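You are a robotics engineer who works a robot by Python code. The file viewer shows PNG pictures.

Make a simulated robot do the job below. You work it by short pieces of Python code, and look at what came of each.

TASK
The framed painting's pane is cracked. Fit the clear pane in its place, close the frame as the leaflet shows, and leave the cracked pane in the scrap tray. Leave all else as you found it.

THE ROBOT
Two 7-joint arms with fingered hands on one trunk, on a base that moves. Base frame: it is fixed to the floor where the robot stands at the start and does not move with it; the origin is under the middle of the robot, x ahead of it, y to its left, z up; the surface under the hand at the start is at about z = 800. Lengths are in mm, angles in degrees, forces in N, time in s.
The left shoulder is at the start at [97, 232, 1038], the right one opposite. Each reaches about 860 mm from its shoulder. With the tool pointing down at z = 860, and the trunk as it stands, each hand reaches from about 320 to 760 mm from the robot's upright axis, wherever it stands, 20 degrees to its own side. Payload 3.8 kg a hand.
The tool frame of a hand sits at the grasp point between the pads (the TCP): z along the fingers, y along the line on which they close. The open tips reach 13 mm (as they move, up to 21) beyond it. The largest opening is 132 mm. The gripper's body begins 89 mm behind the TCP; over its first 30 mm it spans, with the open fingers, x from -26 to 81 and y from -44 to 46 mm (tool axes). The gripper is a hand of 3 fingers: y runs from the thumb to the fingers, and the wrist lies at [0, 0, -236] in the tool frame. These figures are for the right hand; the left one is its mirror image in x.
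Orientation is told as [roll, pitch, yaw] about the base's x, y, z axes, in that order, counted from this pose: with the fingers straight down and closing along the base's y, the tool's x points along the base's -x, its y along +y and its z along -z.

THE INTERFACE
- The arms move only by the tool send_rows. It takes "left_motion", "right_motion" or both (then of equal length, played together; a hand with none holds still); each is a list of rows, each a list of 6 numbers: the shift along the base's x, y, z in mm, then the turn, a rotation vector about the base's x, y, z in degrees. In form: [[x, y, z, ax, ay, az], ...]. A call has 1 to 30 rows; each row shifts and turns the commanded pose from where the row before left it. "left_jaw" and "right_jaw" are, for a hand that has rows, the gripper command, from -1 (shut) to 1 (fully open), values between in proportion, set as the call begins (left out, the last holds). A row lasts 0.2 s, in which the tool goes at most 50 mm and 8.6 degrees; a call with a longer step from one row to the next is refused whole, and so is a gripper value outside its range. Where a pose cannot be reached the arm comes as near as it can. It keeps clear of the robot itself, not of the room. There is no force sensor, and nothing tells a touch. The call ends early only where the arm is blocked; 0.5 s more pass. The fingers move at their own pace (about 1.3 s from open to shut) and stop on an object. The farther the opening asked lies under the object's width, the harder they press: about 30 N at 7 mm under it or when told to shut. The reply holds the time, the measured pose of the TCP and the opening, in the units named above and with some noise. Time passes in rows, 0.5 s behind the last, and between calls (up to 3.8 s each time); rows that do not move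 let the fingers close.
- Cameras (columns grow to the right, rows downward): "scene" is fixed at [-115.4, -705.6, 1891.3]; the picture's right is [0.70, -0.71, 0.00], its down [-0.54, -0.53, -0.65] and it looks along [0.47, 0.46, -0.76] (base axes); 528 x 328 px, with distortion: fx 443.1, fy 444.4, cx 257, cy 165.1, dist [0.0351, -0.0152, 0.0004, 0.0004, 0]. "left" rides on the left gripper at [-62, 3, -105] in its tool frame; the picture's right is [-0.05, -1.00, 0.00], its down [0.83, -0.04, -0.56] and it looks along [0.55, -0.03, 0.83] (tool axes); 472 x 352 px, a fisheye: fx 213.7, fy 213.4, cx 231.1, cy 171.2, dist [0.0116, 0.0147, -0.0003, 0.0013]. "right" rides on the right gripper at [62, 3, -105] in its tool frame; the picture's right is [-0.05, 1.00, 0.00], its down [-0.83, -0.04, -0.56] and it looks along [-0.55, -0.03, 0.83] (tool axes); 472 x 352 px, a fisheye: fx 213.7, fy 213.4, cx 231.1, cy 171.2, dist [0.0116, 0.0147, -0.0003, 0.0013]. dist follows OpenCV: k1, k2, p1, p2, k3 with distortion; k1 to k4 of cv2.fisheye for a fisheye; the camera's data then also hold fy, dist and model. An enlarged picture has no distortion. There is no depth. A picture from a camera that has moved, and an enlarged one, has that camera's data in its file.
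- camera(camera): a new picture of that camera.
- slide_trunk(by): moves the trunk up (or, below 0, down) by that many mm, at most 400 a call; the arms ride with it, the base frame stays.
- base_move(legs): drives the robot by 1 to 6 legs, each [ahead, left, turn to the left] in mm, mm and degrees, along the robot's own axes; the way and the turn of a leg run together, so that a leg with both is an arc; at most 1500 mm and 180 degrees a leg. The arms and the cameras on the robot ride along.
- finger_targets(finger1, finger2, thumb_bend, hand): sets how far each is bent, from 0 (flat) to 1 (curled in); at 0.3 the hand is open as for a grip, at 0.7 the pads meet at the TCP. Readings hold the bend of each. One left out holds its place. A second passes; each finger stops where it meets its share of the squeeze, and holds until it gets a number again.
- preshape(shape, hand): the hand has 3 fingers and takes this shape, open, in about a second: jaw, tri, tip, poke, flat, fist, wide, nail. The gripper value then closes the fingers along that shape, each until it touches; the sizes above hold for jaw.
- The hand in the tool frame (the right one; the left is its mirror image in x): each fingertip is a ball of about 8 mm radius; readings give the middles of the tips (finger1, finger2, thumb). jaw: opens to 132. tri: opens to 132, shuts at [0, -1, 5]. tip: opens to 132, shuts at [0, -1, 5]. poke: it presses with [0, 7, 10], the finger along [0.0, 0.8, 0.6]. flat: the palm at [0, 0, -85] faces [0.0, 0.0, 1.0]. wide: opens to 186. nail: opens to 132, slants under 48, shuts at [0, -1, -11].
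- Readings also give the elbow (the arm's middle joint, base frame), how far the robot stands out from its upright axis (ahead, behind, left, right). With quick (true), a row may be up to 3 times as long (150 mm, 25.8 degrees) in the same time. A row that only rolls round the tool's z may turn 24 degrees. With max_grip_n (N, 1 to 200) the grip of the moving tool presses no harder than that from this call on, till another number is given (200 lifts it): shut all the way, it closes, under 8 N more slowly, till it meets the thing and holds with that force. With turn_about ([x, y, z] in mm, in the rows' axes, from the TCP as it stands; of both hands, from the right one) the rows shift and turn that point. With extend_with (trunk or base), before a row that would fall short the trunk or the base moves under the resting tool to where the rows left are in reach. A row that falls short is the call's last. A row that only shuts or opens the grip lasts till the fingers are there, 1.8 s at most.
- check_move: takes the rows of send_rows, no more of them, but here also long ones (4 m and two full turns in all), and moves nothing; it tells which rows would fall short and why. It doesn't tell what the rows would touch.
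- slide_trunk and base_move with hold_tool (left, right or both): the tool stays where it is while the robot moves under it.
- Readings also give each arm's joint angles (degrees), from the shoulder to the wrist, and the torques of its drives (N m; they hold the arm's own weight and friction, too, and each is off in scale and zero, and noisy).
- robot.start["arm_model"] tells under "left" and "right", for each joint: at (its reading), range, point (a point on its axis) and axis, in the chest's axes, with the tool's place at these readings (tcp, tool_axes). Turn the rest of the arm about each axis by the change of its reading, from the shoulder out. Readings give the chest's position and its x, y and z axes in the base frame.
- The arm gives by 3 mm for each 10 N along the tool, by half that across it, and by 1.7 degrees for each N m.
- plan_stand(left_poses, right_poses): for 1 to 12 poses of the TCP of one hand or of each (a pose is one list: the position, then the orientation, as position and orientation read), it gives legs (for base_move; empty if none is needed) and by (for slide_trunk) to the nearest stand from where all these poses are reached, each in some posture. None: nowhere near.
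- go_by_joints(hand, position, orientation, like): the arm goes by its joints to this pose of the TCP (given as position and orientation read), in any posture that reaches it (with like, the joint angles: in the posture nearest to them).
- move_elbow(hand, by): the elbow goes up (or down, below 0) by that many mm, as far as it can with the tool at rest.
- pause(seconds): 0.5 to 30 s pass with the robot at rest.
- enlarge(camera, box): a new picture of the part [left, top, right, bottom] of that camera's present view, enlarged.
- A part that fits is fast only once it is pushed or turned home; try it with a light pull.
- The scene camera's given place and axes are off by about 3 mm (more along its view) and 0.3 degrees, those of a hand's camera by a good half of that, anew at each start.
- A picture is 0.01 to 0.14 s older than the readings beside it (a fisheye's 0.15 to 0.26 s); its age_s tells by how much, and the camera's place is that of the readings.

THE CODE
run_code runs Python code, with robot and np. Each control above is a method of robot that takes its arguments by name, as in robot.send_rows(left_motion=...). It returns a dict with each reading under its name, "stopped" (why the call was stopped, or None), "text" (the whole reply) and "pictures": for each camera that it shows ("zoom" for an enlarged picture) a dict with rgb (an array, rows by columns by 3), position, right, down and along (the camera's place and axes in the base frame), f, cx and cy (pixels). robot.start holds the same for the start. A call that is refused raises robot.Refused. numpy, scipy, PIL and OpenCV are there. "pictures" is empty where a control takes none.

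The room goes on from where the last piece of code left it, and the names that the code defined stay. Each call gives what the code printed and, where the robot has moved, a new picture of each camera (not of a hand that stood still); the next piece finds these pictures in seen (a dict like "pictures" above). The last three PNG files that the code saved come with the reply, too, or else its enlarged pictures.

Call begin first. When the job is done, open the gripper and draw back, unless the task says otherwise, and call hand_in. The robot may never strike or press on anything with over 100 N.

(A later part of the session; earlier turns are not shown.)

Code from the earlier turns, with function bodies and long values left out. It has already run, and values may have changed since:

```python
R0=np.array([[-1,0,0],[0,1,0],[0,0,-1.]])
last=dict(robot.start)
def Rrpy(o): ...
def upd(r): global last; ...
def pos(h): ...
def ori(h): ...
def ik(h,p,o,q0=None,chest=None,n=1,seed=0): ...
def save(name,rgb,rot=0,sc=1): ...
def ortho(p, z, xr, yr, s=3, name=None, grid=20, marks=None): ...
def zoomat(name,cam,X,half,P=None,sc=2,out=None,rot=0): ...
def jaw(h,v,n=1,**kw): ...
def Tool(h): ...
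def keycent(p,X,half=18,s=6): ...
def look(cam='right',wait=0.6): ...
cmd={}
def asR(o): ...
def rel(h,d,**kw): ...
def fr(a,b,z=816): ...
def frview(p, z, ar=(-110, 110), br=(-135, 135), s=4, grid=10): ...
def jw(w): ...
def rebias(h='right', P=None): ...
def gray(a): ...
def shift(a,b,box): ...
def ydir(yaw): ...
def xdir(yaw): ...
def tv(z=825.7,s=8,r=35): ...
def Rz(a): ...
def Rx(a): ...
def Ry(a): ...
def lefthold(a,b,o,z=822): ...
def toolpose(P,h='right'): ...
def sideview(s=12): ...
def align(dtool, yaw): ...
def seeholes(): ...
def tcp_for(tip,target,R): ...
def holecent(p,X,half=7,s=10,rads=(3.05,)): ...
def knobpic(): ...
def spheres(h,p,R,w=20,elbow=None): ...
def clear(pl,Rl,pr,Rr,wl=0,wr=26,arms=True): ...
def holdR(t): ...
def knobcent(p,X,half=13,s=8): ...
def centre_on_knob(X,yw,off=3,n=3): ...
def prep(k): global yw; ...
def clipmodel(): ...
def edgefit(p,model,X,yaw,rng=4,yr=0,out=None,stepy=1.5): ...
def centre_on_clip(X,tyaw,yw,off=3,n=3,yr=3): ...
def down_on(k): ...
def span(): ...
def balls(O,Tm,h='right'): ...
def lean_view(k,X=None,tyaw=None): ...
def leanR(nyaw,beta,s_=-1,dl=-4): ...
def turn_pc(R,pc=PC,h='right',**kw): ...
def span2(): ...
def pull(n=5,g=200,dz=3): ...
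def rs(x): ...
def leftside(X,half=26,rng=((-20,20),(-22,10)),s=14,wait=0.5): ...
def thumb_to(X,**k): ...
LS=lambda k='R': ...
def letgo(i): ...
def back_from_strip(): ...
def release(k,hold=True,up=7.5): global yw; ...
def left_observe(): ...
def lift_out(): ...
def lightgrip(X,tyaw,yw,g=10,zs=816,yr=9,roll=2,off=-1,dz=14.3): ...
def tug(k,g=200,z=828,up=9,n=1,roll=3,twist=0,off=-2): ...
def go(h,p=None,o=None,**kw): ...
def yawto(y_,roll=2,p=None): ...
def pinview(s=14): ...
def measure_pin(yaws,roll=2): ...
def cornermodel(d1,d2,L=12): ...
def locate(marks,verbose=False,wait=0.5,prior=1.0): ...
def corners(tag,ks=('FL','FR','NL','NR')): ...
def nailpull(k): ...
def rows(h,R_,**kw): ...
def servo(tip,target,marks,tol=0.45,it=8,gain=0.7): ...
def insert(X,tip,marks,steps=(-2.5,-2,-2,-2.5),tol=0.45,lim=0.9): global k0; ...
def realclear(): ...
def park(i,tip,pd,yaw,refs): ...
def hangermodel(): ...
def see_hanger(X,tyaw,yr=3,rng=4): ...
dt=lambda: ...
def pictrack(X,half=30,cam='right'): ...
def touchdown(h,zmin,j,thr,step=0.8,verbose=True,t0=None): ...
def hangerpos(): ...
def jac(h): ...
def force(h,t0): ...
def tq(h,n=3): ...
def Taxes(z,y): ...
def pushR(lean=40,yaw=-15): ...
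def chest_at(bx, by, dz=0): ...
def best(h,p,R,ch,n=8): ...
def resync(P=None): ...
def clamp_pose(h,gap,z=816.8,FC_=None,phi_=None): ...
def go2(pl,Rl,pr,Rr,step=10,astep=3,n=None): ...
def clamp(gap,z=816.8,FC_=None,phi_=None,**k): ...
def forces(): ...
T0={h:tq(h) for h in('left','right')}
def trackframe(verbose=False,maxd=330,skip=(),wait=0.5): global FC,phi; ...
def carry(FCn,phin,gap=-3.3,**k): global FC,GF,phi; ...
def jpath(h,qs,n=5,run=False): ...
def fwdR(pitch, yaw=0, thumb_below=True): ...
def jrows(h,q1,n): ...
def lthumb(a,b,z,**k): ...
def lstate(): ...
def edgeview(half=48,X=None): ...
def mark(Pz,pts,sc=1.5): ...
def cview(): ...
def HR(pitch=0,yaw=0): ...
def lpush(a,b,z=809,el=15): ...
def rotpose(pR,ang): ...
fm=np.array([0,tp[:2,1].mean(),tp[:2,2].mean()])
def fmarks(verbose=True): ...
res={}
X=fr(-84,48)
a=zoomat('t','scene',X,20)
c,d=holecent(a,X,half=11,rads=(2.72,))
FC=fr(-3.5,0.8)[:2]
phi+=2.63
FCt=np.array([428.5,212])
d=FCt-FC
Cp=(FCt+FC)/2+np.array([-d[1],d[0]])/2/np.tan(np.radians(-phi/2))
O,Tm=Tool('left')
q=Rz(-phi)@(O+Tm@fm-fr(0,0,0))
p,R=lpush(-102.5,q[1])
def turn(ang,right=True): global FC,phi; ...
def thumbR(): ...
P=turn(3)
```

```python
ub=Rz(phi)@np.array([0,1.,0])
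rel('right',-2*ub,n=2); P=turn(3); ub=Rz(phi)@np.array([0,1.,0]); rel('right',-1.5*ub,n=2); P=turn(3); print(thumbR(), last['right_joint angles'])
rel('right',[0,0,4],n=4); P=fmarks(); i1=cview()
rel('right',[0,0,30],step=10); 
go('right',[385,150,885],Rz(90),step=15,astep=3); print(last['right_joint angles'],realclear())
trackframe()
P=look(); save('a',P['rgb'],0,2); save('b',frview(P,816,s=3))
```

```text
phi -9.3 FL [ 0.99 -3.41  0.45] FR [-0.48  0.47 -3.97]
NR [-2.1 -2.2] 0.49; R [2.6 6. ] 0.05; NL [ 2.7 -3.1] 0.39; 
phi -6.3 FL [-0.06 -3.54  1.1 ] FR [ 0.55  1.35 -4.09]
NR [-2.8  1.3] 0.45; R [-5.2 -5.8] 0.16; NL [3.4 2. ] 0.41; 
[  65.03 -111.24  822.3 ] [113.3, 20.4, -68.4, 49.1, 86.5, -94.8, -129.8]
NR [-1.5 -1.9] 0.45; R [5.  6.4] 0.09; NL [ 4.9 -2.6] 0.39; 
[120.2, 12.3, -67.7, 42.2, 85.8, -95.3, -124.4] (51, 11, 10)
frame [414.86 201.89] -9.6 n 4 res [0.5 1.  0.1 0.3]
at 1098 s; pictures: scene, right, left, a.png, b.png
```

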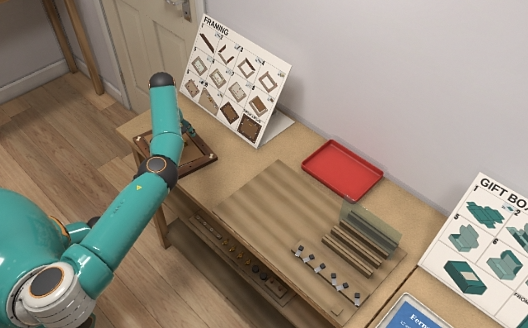

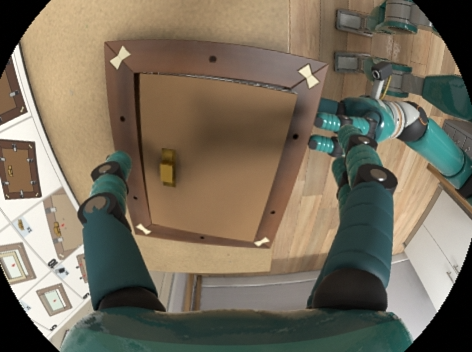

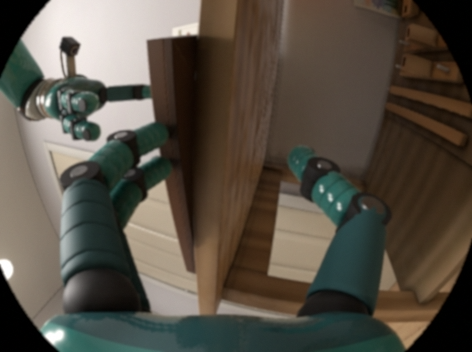

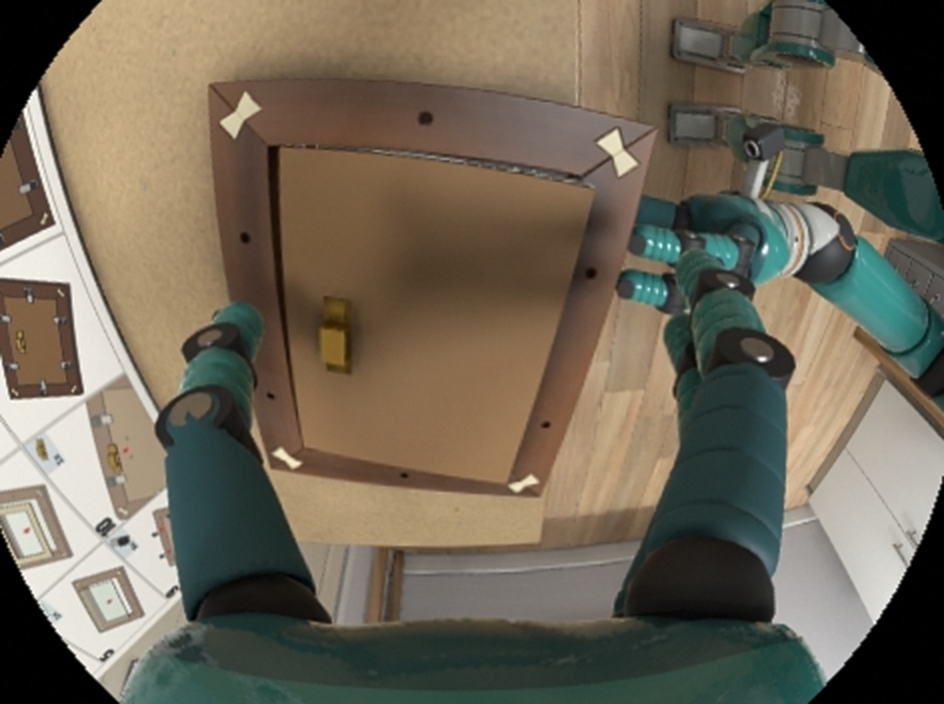

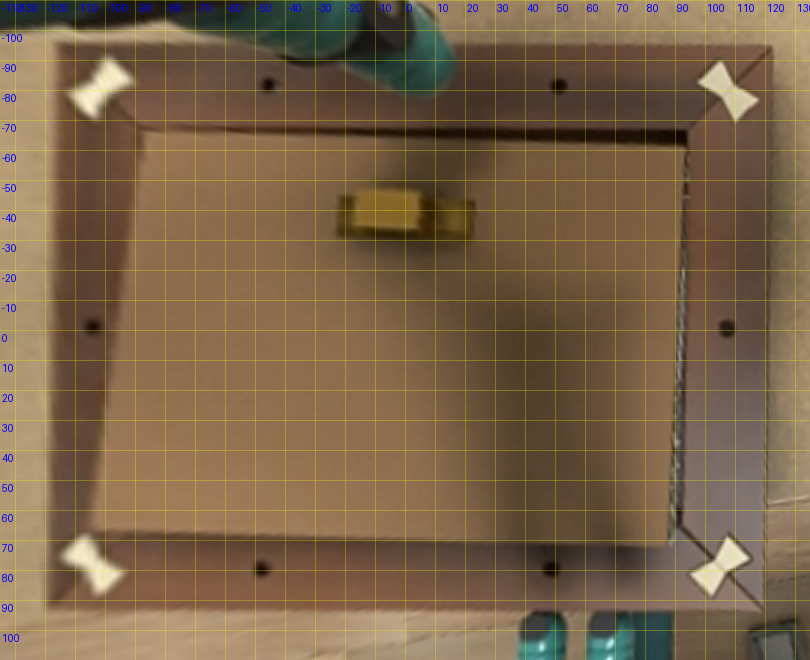

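```python
ua=Rz(phi)@np.array([1.,0,0]); rel('left',-9*ua,step=3)
def lpush2(a,b,dyaw=3,z=808.5,el=15):
    R=fwdR(el,phi+dyaw); return tcp_for(fm,fr(a,b,z),R),R
go('left',*lpush2(-112,-88),step=8); go('left',*lpush2(-103,-88),step=2)
for i in range(4):
    adv=min(8,(334.5-fr(-94,-100)[0]))
    if adv<1 or phi>-0.4: break
    p,R=lpush2(-102.3+adv,-88-0.25*adv,dyaw=3+adv*0.3); go('left',p,R,step=1.5); trackframe(); print(fr(-94,119)[0],fr(-94,-119)[0])
P=look(); save('b',frview(P,816,s=3))
```

```text
frame [418.37 200.99] -8.52 n 7 res [0.8 1.9 1.1 0.5 1.1 1.8 0.8]
343.0504513135101 307.77016685978475
frame [421.73 200.5 ] -7.03 n 7 res [0.8 1.9 1.1 0.4 1.1 1.8 0.9]
342.99856881589784 313.87399700858606
frame [425.62 199.38] -5.42 n 5 res [0.7 0.9 1.4 1.4 1.2]
343.2842192028984 320.78794048563157
frame [428.99 198.94] -3.81 n 7 res [0.8 1.9 1.2 0.4 1.1 1.8 0.8]
343.1011151147714 327.28981639698696
at 1110 s; pictures: scene, left, b.png
```

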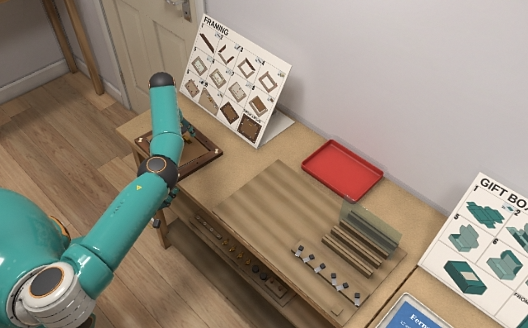

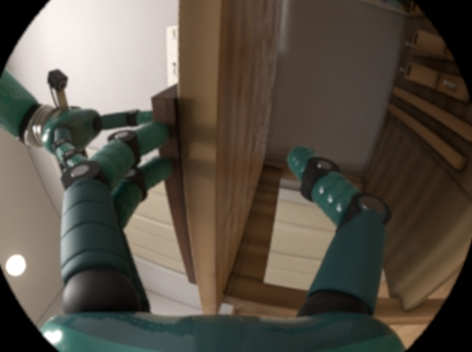

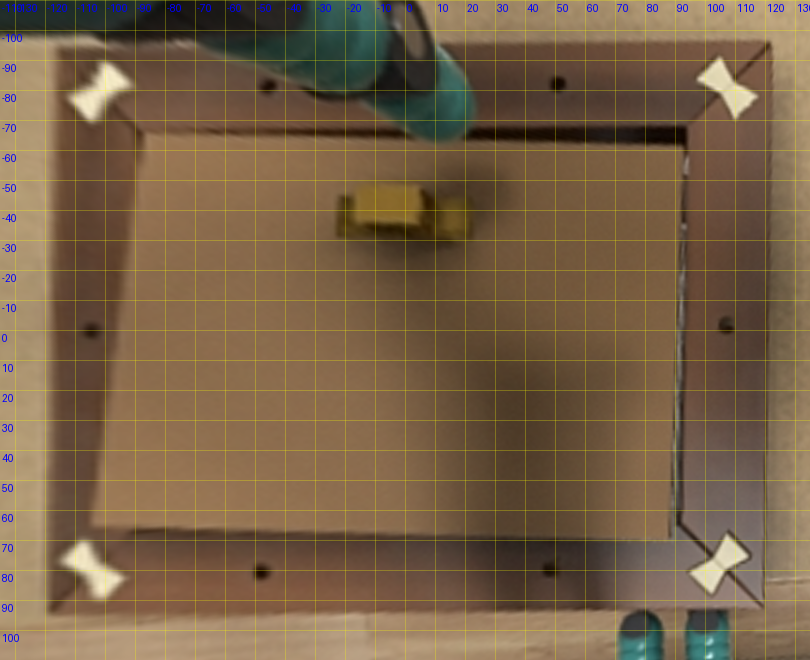

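```python
p,R=lpush2(-102.3+3.5,-89,dyaw=3); go('left',p,R,step=1.5); trackframe(); print(fr(-94,119)[0],fr(-94,-119)[0])
rel('left',[-25,0,0],step=8); rel('left',[-45,30,0],step=15)
print(last['chest position'],last['chest axes'],last['left_joint angles'],last['right_joint angles'])
th=np.array([0,-75,4.2])
for bx,by in [(-200,52),(-240,100),(-240,150),(-280,100),(-280,150),(-280,200),(-320,200),(-320,250)]:
    ch=chest_at(bx,by) if chest_at.__code__.co_argcount>=2 else None
    out=[]
    for h,p,R in [('left',(322,205,830),fwdR(-6,-3)),('left',(270,205,850),fwdR(-6,-3)),('right',tcp_for(th,fr(15,0,828),Rz(87)@Rx(4)),Rz(87)@Rx(4))]:
        e,m,q,el=ik(h,np.array(p,float),R,chest=ch)[0]; out.append(f'{e:.0f}/{m:.0f} {q.round(0)}')
    print(bx,by,*out)
```

```text
frame [430.56 197.49] -3.87 n 7 res [0.5 1.6 1.7 1.3 0.6 0.9 0.8]
344.8037446911981 328.75314955260916
[-160.1, 51.1, 1074.9] [[0.8938, 0.0039, -0.4485], [-0.0044, 1.0, 0.0], [0.4485, 0.002, 0.8938]] [4.9, -1.3, -23.8, 105.0, 38.7, 30.0, -51.2] [120.1, 12.4, -67.7, 42.3, 85.8, -95.3, -124.4]
-200 52 0/14 [ 17.   8. -16. 130. -30. -39.  30.] 0/4 [  14.   22.  -27.  140.  139.   51. -134.] 5/9 [ 124.   -6.  -81.   11.  100.  -89. -134.]
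-240 100 0/23 [  32.   19.  -29.  121.  139.   52. -128.] 0/13 [  24.   15.  -30.  131.  137.   54. -136.] 9/9 [ 122.   -1.  -74.   11.   92.  -90. -140.]
-240 150 0/28 [  33.    9.  -31.  116.  133.   52. -131.] 0/18 [  27.    8.  -35.  126.  131.   56. -136.] 0/26 [ 120.   13.  -83.   31.  101.  -89. -133.]
-280 100 0/24 [ 31.   1. -13. 114. -32. -38.  28.] 0/18 [  33.   22.  -31.  126.  140.   58. -128.] 29/9 [ 121.    1.  -76.   11.   93.  -84. -142.]
-280 150 0/28 [  39.   11.  -29.  110.  136.   51. -129.] 0/23 [  33.    9.  -32.  121.  135.   56. -134.] 15/9 [ 120.    4.  -70.   11.   87.  -89. -145.]
-280 200 0/26 [  42.    3.  -31.  104.  130.   52. -128.] 0/24 [  35.    1.  -35.  115.  128.   55. -134.] 3/9 [ 119.    8.  -71.   11.   88.  -92. -149.]
-320 200 0/29 [  48.    6.  -30.   97.  133.   51. -124.] 0/24 [  40.    1.  -30.  109.  131.   53. -134.] 25/9 [ 118.   10.  -69.   11.   85.  -86. -151.]
-320 250 0/21 [  51.   -2.  -31.   90.  126.   51. -122.] 0/20 [  44.   -3.  -34.  101.  125.   55. -129.] 16/9 [ 117.   14.  -73.   11.   89.  -89. -155.]
at 1113 s; pictures: scene, left, 2387_zoom.png, 2388_zoom.png, 2389_zoom.png
```

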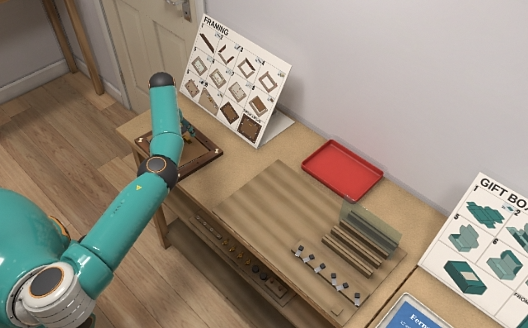

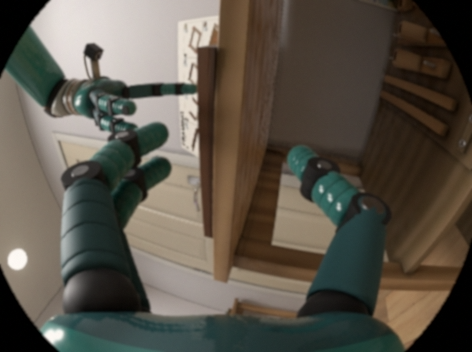

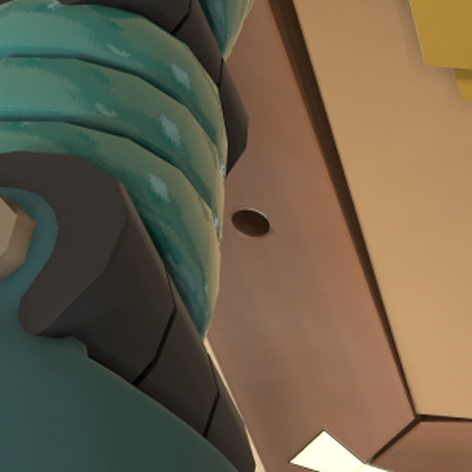

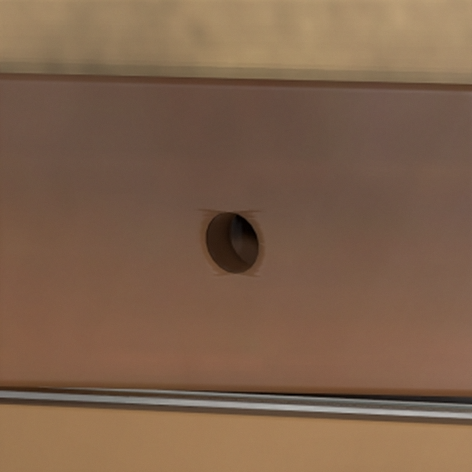

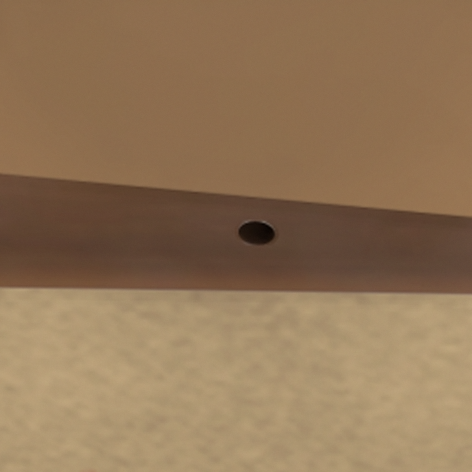

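```python
def base_to(x,y,hd=0,**k):
    bx,by,h=last['robot x, y, heading']; d=Rz(-h)[:2,:2]@np.array([x-bx,y-by])
    r=upd(robot.base_move(legs=[[float(d[0]),float(d[1]),float(hd-h)]],**k)); 
    upd(robot.pause(seconds=0.8))
    for h_ in('left','right'): cmd[h_]=[pos(h_),Rrpy(ori(h_))]
    print('base',last['robot x, y, heading'],pos('left'),pos('right'),last['chest position'])
base_to(-240,170)
rebias('right')
go('right',[385,165,880],Rz(87),step=20,astep=3); print(last['right_joint angles'],realclear(),last['left_joint angles'])
trackframe(); P=look(); save('b',frview(P,816,s=3))
```

```text
base [-244.2, 165.7, 0.0] [217.5 262.3 766.2] [344.4 265.1 882.8] [-201.6, 167.9, 1075.0]
[115.2, 25.2, -65.9, 49.3, 84.3, -96.1, -128.7] (125, 10, 10) [5.0, -1.3, -23.8, 104.9, 38.6, 30.1, -51.1]
frame [430.26 196.52] -3.77 n 9 res [0.6 2.2 0.8 1.2 2.1 1.3 0.7 1.  2.1]
at 1119 s; pictures: scene, right, left, b.png
```

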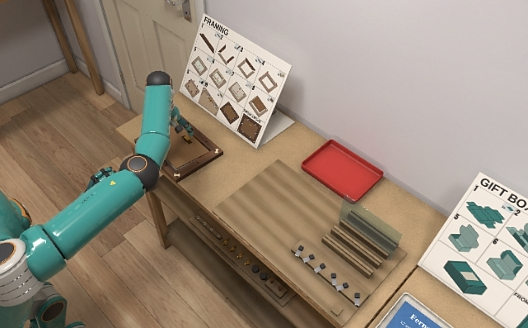

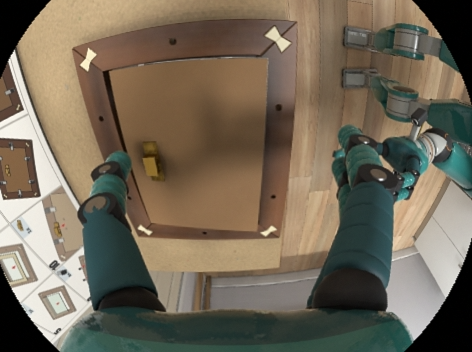

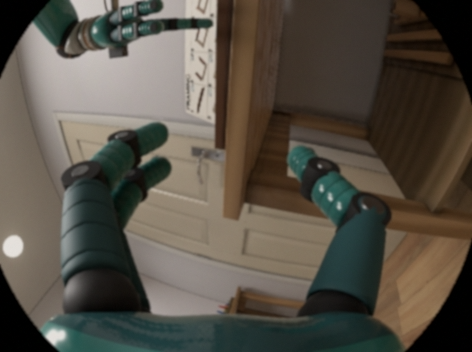

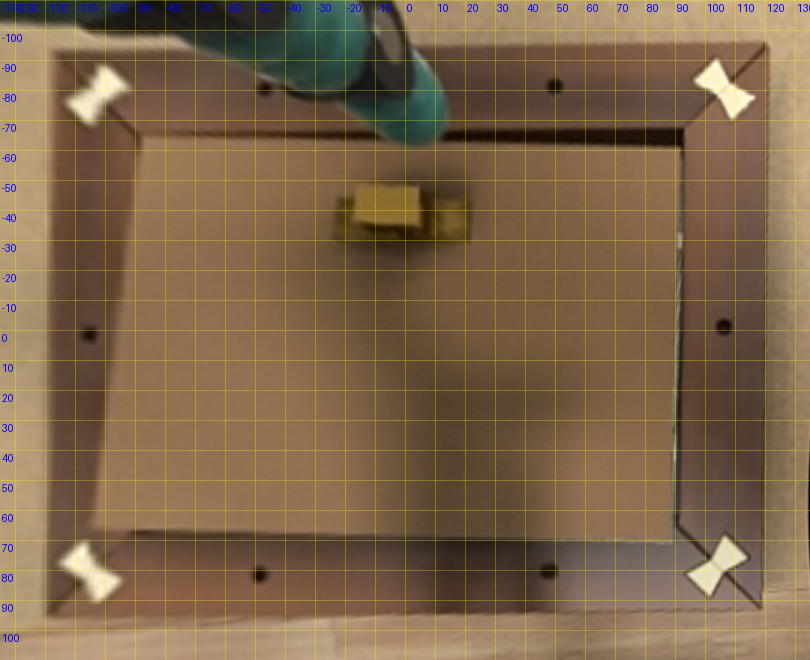

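```python
Rd=Rz(phi+90)@Rx(4); SL=0.094
def rthumb(a,b,z,**k): return go('right',tcp_for(th,fr(a,b,z),Rd),Rd,**k)
def thumbcmd(): p,R=cmd['right']; return Rz(-phi)@(p+R@R0@th-fr(0,0,0))
def thumbdown(a,b,zs,F=3.0):
    rthumb(a,b,zs+8+18,step=15,astep=3); rthumb(a,b,zs+8+4,step=4); T0['right']=tq('right',3); z=zs+8+1.5
    for i in range(12):
        rthumb(a,b,z,n=2); tq('right',1); f=force('right',T0['right']); print(round(z,1),f.round(1),end='; ')
        if -f[2]>F-0.6: break
        z-=1.2 if -f[2]<1 else 0.7
    print(); return z
def drag(dist,F=3.0,sl=None,seg=8,db=0):
    sl=SL if sl is None else sl
    n=int(np.ceil(abs(dist)/seg)); dz=0
    for i in range(n):
        a,b,z=thumbcmd(); rthumb(a-dist/n,b+db/n,z+sl*dist/n+dz,step=1.5); tq('right',1); f=Rz(-phi)@force('right',T0['right']); print(f.round(1),end='; ')
        dz=float(np.clip((-f[2]-F)*0.35,-0.7,0.9))
    print(thumbcmd())
z=thumbdown(12,0,819.9)
drag(12,seg=6)
P=look(); save('b',frview(P,816,ar=(-140,110),s=3)); save('a',zoomat('t','right',fr(-30,-88,818),70,P=P)['rgb'],0,1.8)
```

```text
829.4 [-0.1 -0.   0. ]; 828.2 [-0.1 -0.1 -0. ]; 827.0 [-0.1 -0.  -0.4]; 825.8 [-0.3 -0.  -1.1]; 825.1 [-1.  -0.5 -1.9]; 824.4 [-0.8 -0.  -3. ]; 
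[-1.9 -0.1 -2.9]; [-1.9 -0.8 -2.3]; [  0.     0.   825.48]
at 1134 s; pictures: scene, right, b.png, a.png
```

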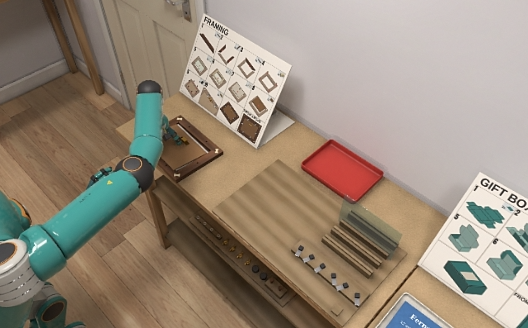

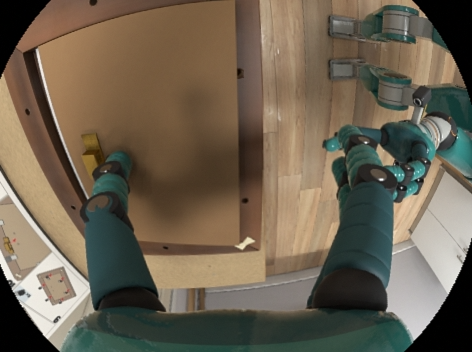

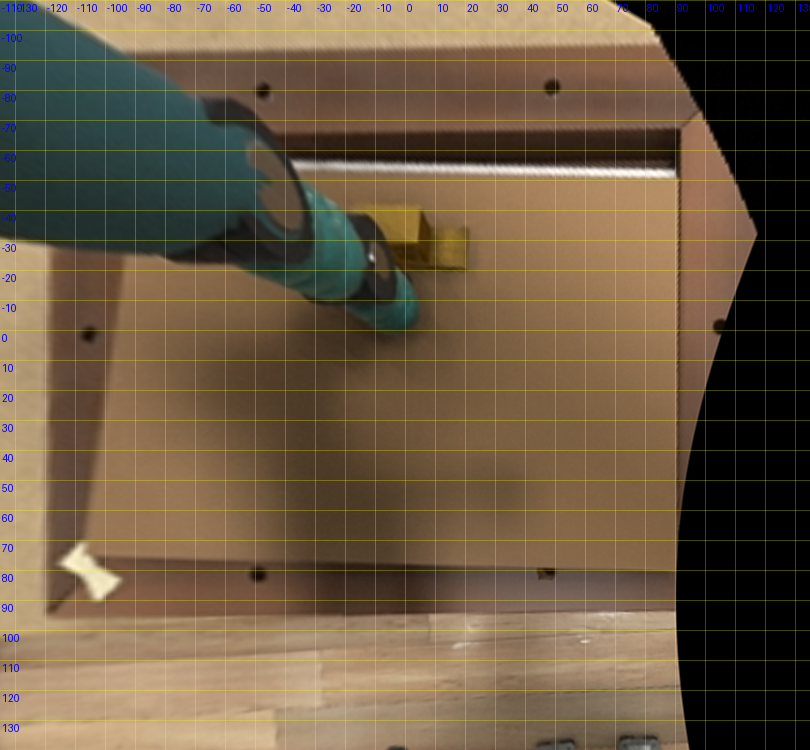

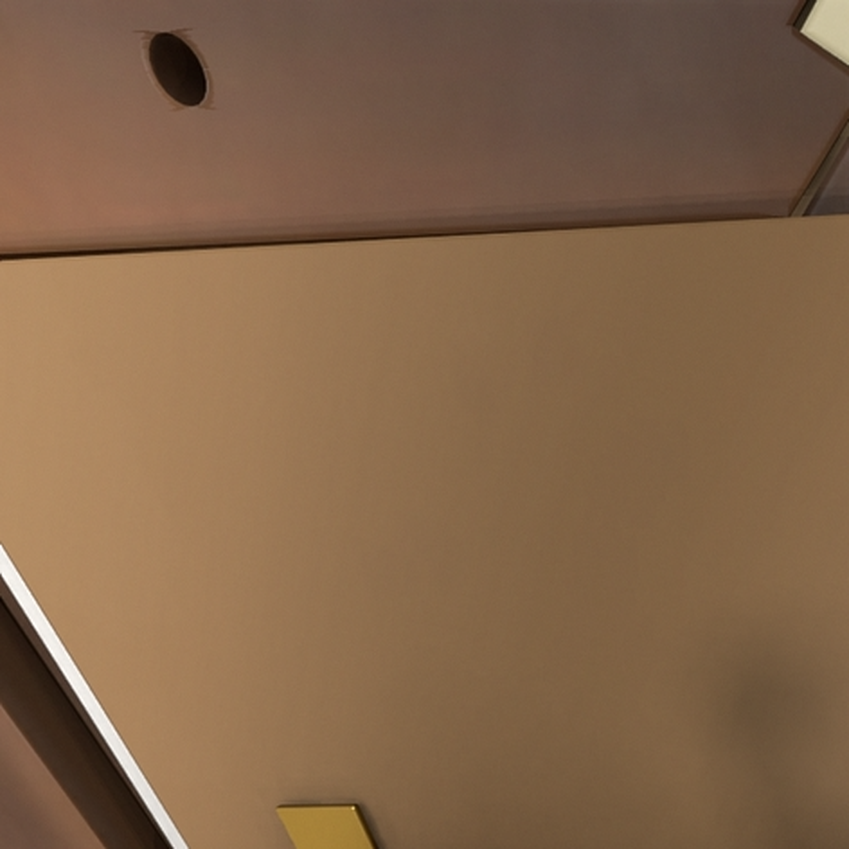

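```python
drag(36,seg=9,F=2.8)
rel('right',[0,0,5],n=4); rel('right',[0,0,25],step=10)
def overview(out='b',z=816,p=(372,150,888)):
    go('right',list(p),Rz(87),step=15,astep=3); P=look(); save(out,frview(P,z,ar=(-150,110),s=3)); return P
P=overview(); save('a',P['rgb'],0,2); trackframe()
```

```text
[-2.3 -0.3 -2.6]; [-1.7 -0.6 -1.7]; [-2.2 -0.4 -2.3]; [-1.8 -0.3 -2.2]; [-36.     0.   828.27]
frame [429.55 196.26] -3.62 n 6 res [1.2 1.2 1.3 0.7 0.5 1.7]
at 1148 s; pictures: scene, right, b.png, a.png
```

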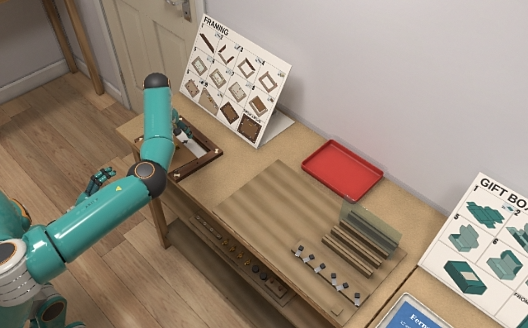

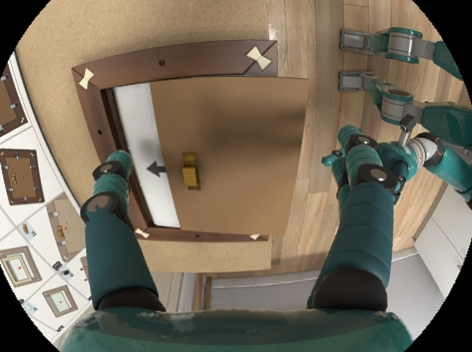

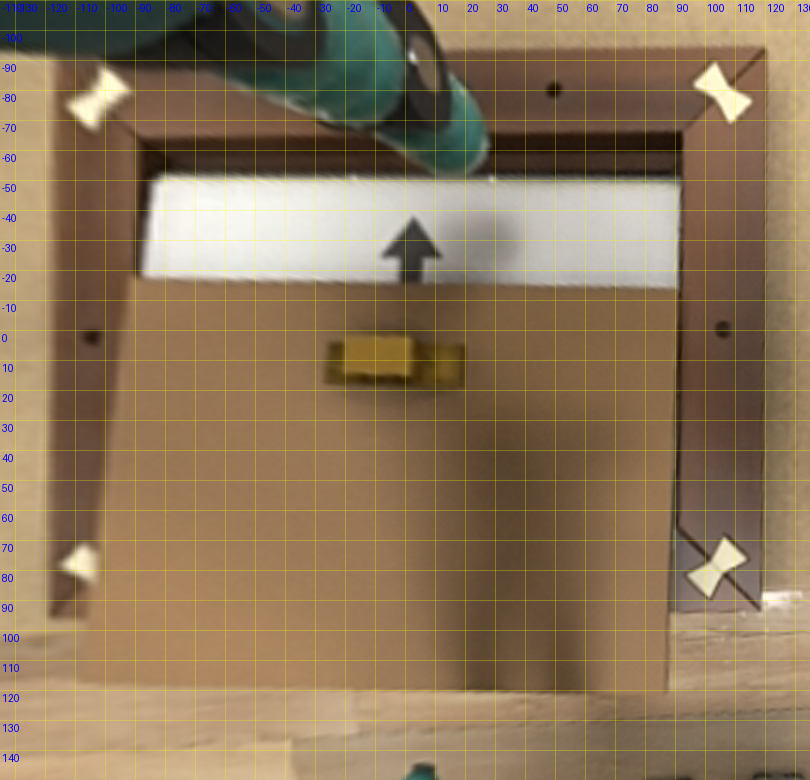

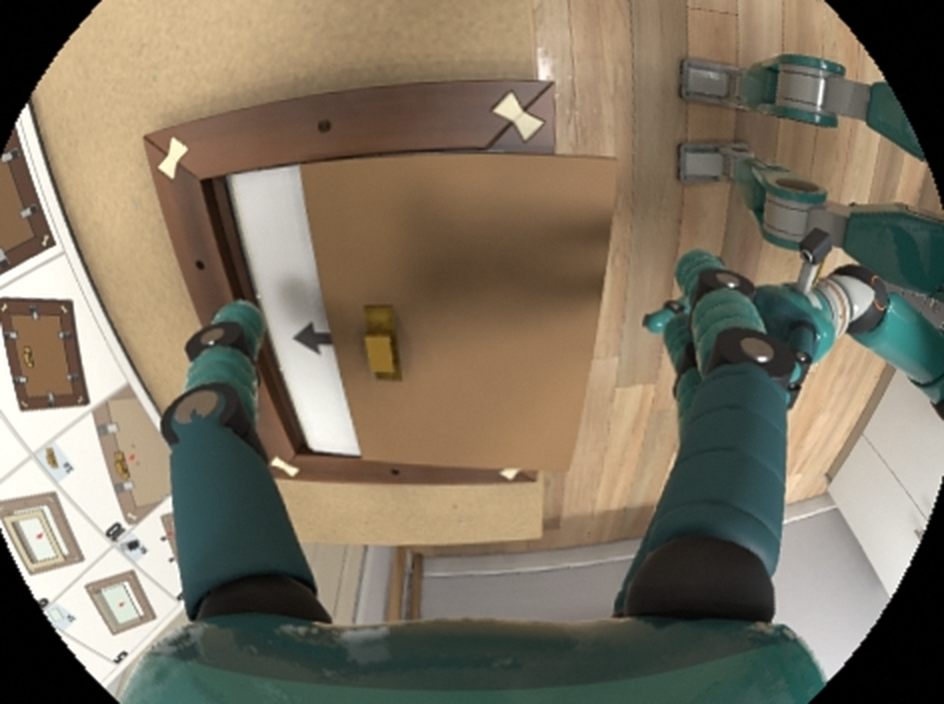

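```python
go('right',[395,45,885],Rz(87),step=25); 
Rh=fwdR(-5.5,phi-0.8)
jaw('left',jw(44),n=2)
p=fr(-165,0,833)
go('left',p,Rh,step=10,astep=2,check=True)
go('left',p,Rh,step=10,astep=2); print(last['left_joint angles'],last['left_fingertips'],realclear())
Pl=look('left'); Pr=look('right',0); save('a',np.hstack([Pr['rgb'],Pl['rgb']]),0,1.7)
```

```text
every row is in reach
[22.5, 3.3, -34.2, 123.3, 127.2, 47.9, -136.6] [[-12.0, 30.4, 5.2], [11.4, 30.5, 5.0], [-0.4, -30.8, 4.2]] (124, 10, 11)
at 1155 s; pictures: scene, right, left, a.png
```

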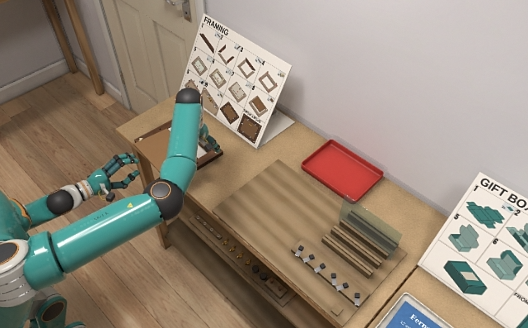

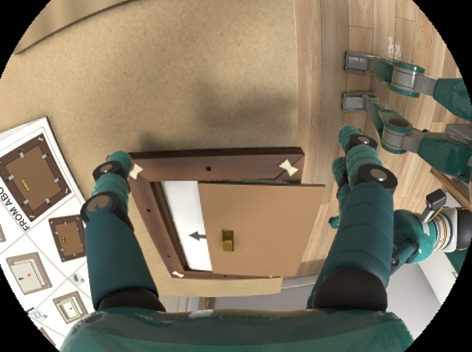

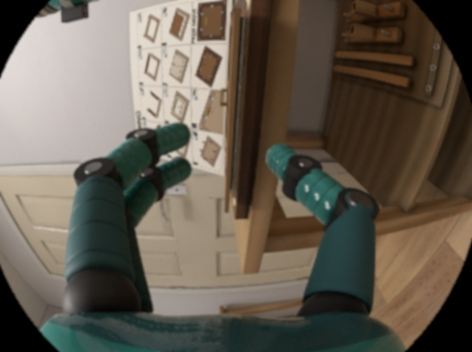

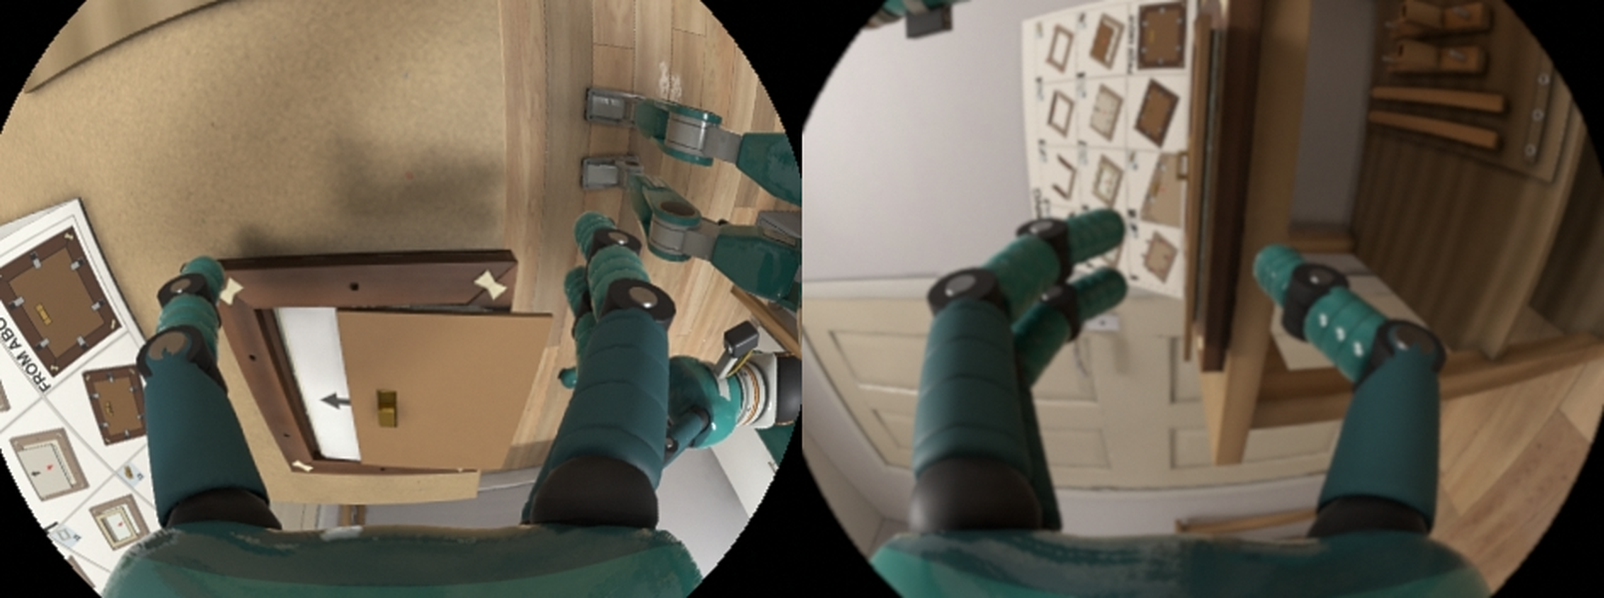

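```python
jaw('left',jw(20),n=2)
go('left',fr(-135,0,830.5),Rh,step=6)
def lview(half=45,out=None,X=None,P=None):
    P=P or look('left'); O,Tm=Tool('left'); return zoomat('t','left',O+Tm@np.array([0,0,12]) if X is None else X,half,P=P)
def ltips():
    O,Tm=Tool('left'); return [O+Tm@np.array(t) for t in last['left_fingertips']]
A=lview(); a=mark(A,ltips()+[fr(-114.3,b,z) for b in(-20,0,20) for z in (825,830)]+[fr(-94,b,z) for b in(-20,0,20) for z in (816,800)])
Pr=look('right',0); B=zoomat('t','right',fr(-115,0,828),40,P=Pr); b=mark(B,ltips()+[fr(-114.3,b,z) for b in(-20,0,20) for z in (830,)])
save('a',np.hstack([np.rot90(a,-1),b])); print([Rz(-phi)@(t-fr(0,0,0)) for t in ltips()])
```

```text
[array([-128.5 ,  -11.26,  848.88]), array([-127.58,   13.22,  848.32]), array([-132.73,    0.5 ,  812.23])]
at 1159 s; pictures: scene, left, a.png
```

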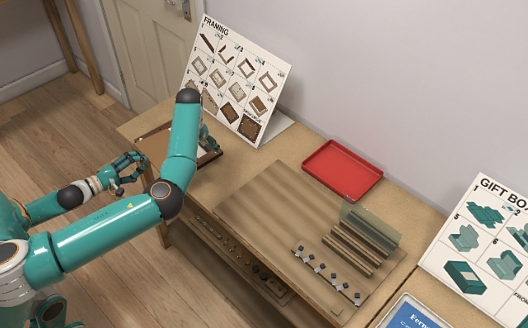

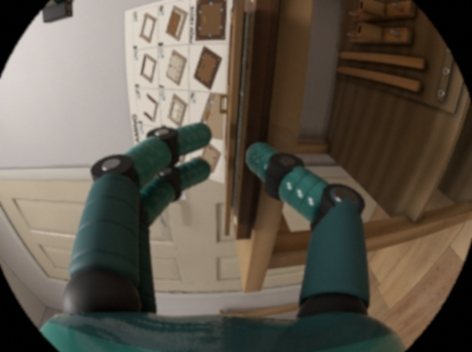

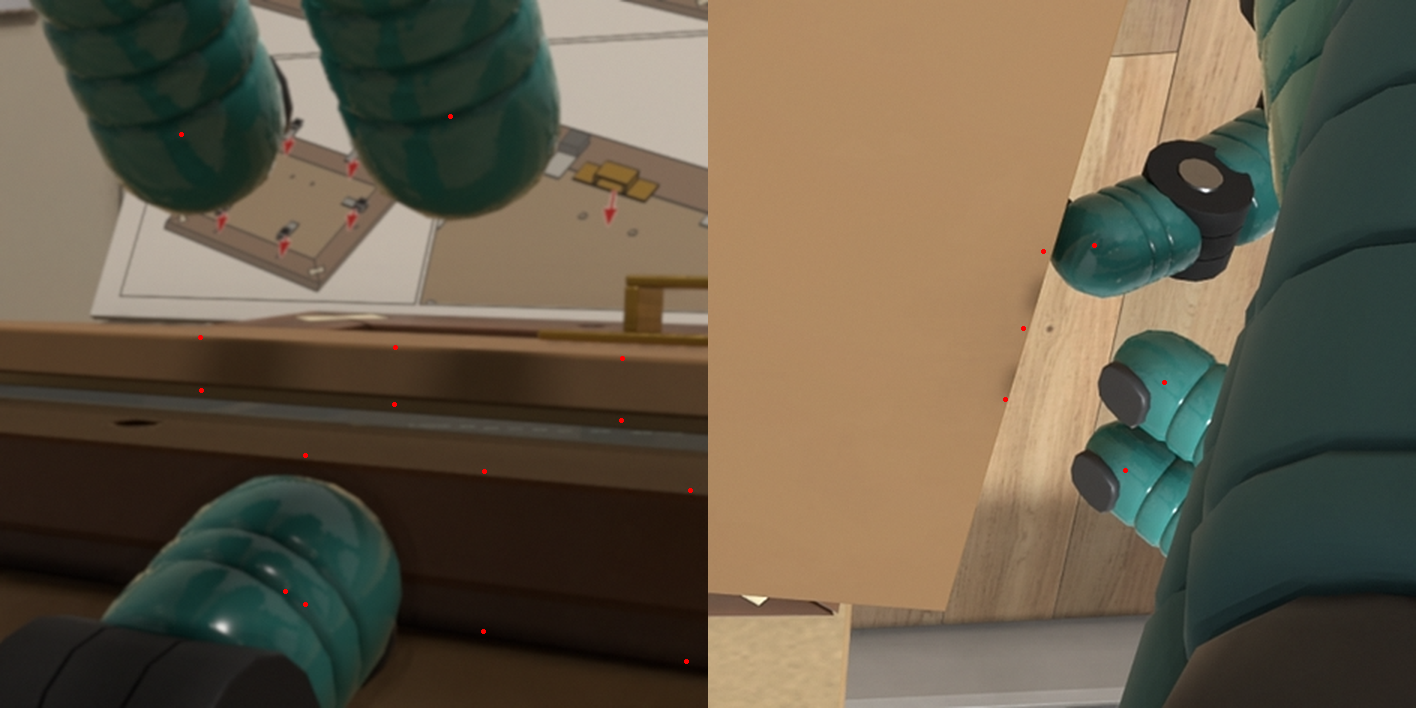

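```python
jaw('left',jw(15),n=2); T0['left']=tq('left',2)
go('left',fr(-120,0,828.8),Rh,step=4); go('left',fr(-109.8,0,827.8),Rh,step=2.5); tq('left',1); print(force('left',T0['left']),[Rz(-phi)@(t-fr(0,0,0)) for t in ltips()])
i1=np.rot90(lview()['rgb'],-1)
jaw('left',-1,n=5,max_grip_n=30); tq('left',1); print(last['left_width'],last['left_fingertips'],force('left',T0['left']))
i2=np.rot90(lview()['rgb'],-1)
Pr=look('right',0); i3=zoomat('t','right',fr(-115,0,828),40,P=Pr)['rgb']
save('a',np.hstack([i1,i2,i3]),0,1.1)
```

```text
[ 0.49 -0.14 -0.02] [array([-103.18,  -12.19,  842.14]), array([-103.55,   11.72,  842.91]), array([-107.28,   -0.12,  811.1 ])]
0.5 [[-11.6, 7.3, 5.9], [12.0, 6.8, 5.2], [0.1, -7.7, 1.7]] [ 0.46 -0.05  0.12]
at 1167 s; pictures: scene, left, a.png
```

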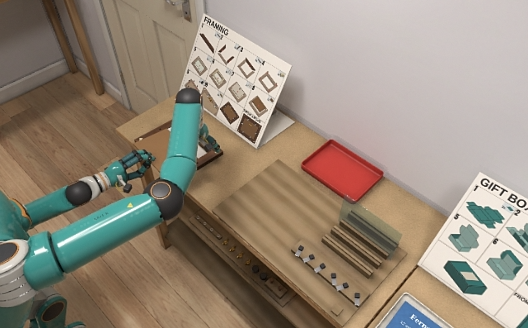

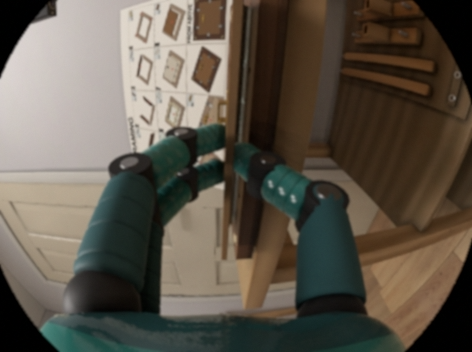

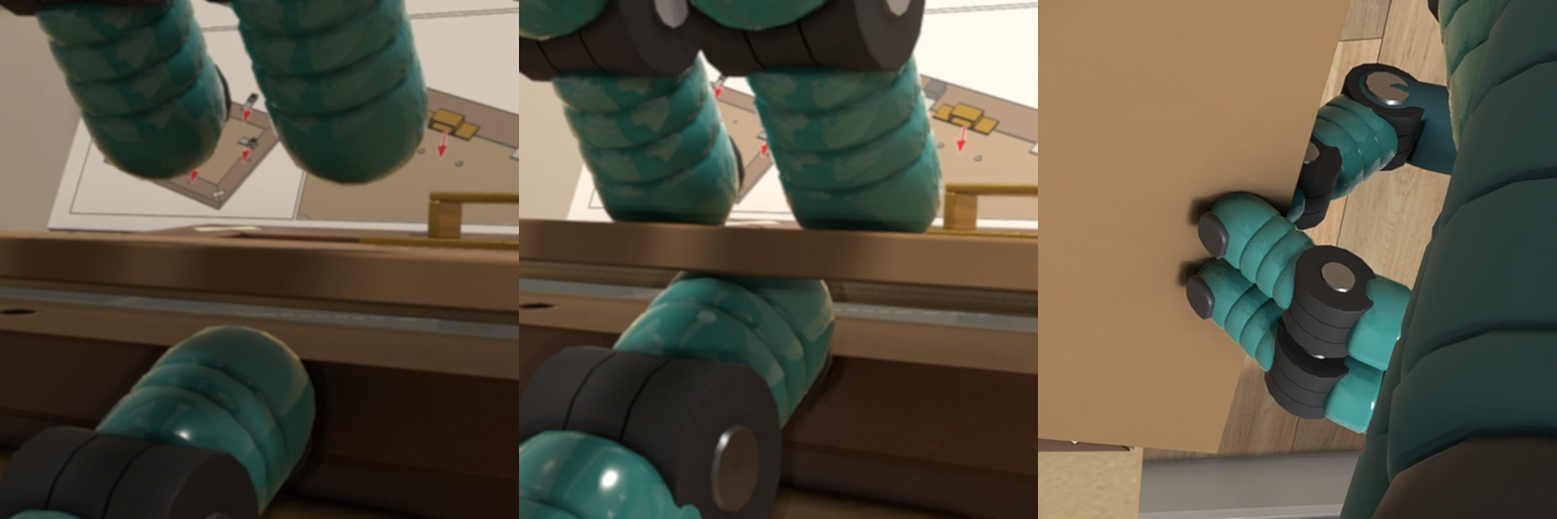

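```python
yawH=phi-0.8
go('left',cmd['left'][0]+[0,0,5],fwdR(2,yawH),step=1,astep=1.5)
go('left',cmd['left'][0]+[0,0,10],fwdR(10,yawH),step=2,astep=1.5)
tq('left',1); print(last['left_width'],last['left_fingertips'],force('left',T0['left']),last['left_joint angles'])
Pl=look('left'); Pr=look('right',0); save('a',np.hstack([Pr['rgb'],Pl['rgb']]),0,1.7)
_=zoomat('b','right',fr(-50,-80,830),75,P=Pr,out='b',sc=1.7)
```

```text
0.8 [[-11.6, 7.3, 5.9], [12.0, 6.8, 5.2], [0.1, -7.7, 1.7]] [-2.16  1.79  0.4 ] [27.1, 0.6, -27.1, 107.2, 98.6, 29.9, -107.5]
at 1171 s; pictures: scene, left, a.png, b.png
```

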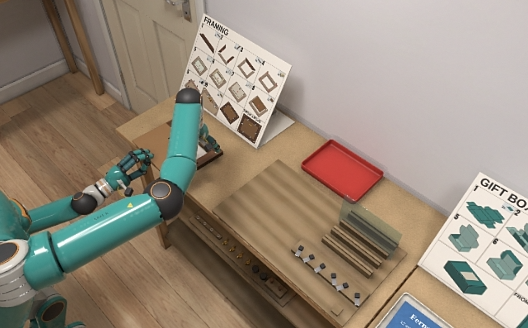

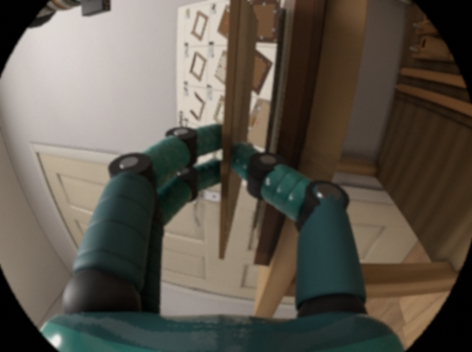

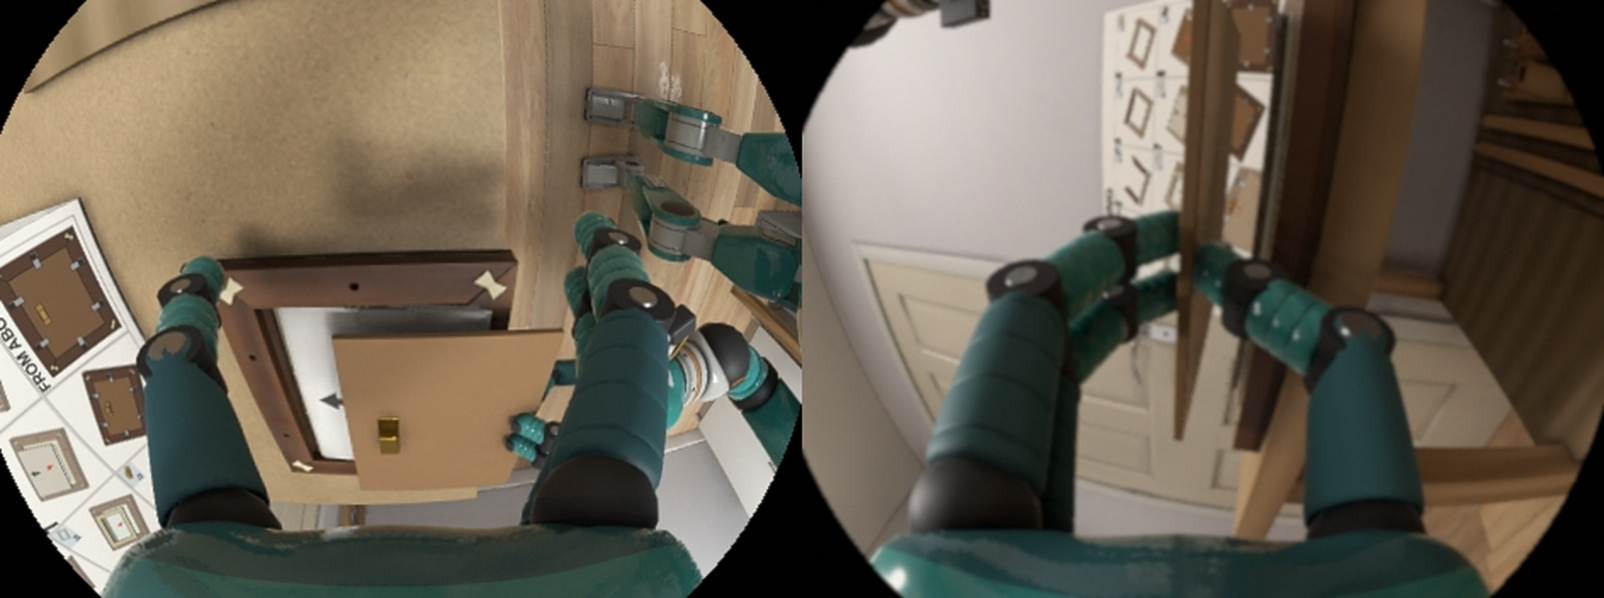

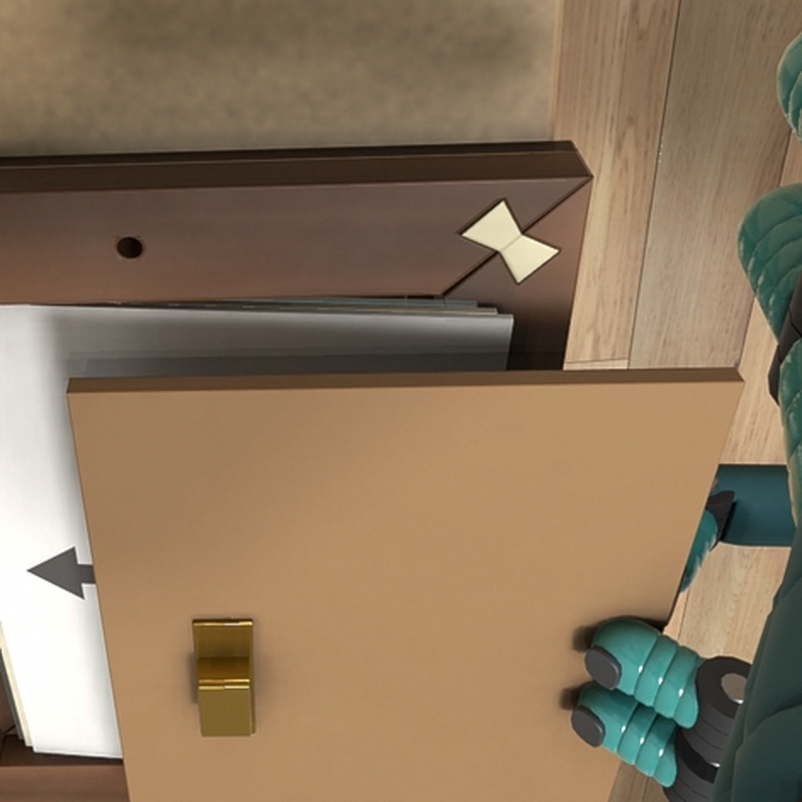

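```python
go('left',[318,200,868],fwdR(10,0),step=5,astep=1.5)
go('right',[392,45,900],Rz(87),step=10)
base_to(-244,-248)
print(last['left_width'],last['left_fingertips'])
Pl=look('left'); Pr=look('right',0); save('a',np.hstack([Pr['rgb'],Pl['rgb']]),0,1.7)
_=ortho(Pr,806,(280,480),(-400,0),s=3,name='b')
```

```text
base [-242.9, -242.3, 0.2] [ 320.5 -208.   869.4] [ 394.  -361.9  900.1] [-199.6, -243.1, 1075.8]
0.9 [[-11.6, 7.3, 5.9], [12.0, 6.8, 5.2], [0.1, -7.7, 1.7]]
at 1179 s; pictures: scene, right, left, a.png, b.png
```

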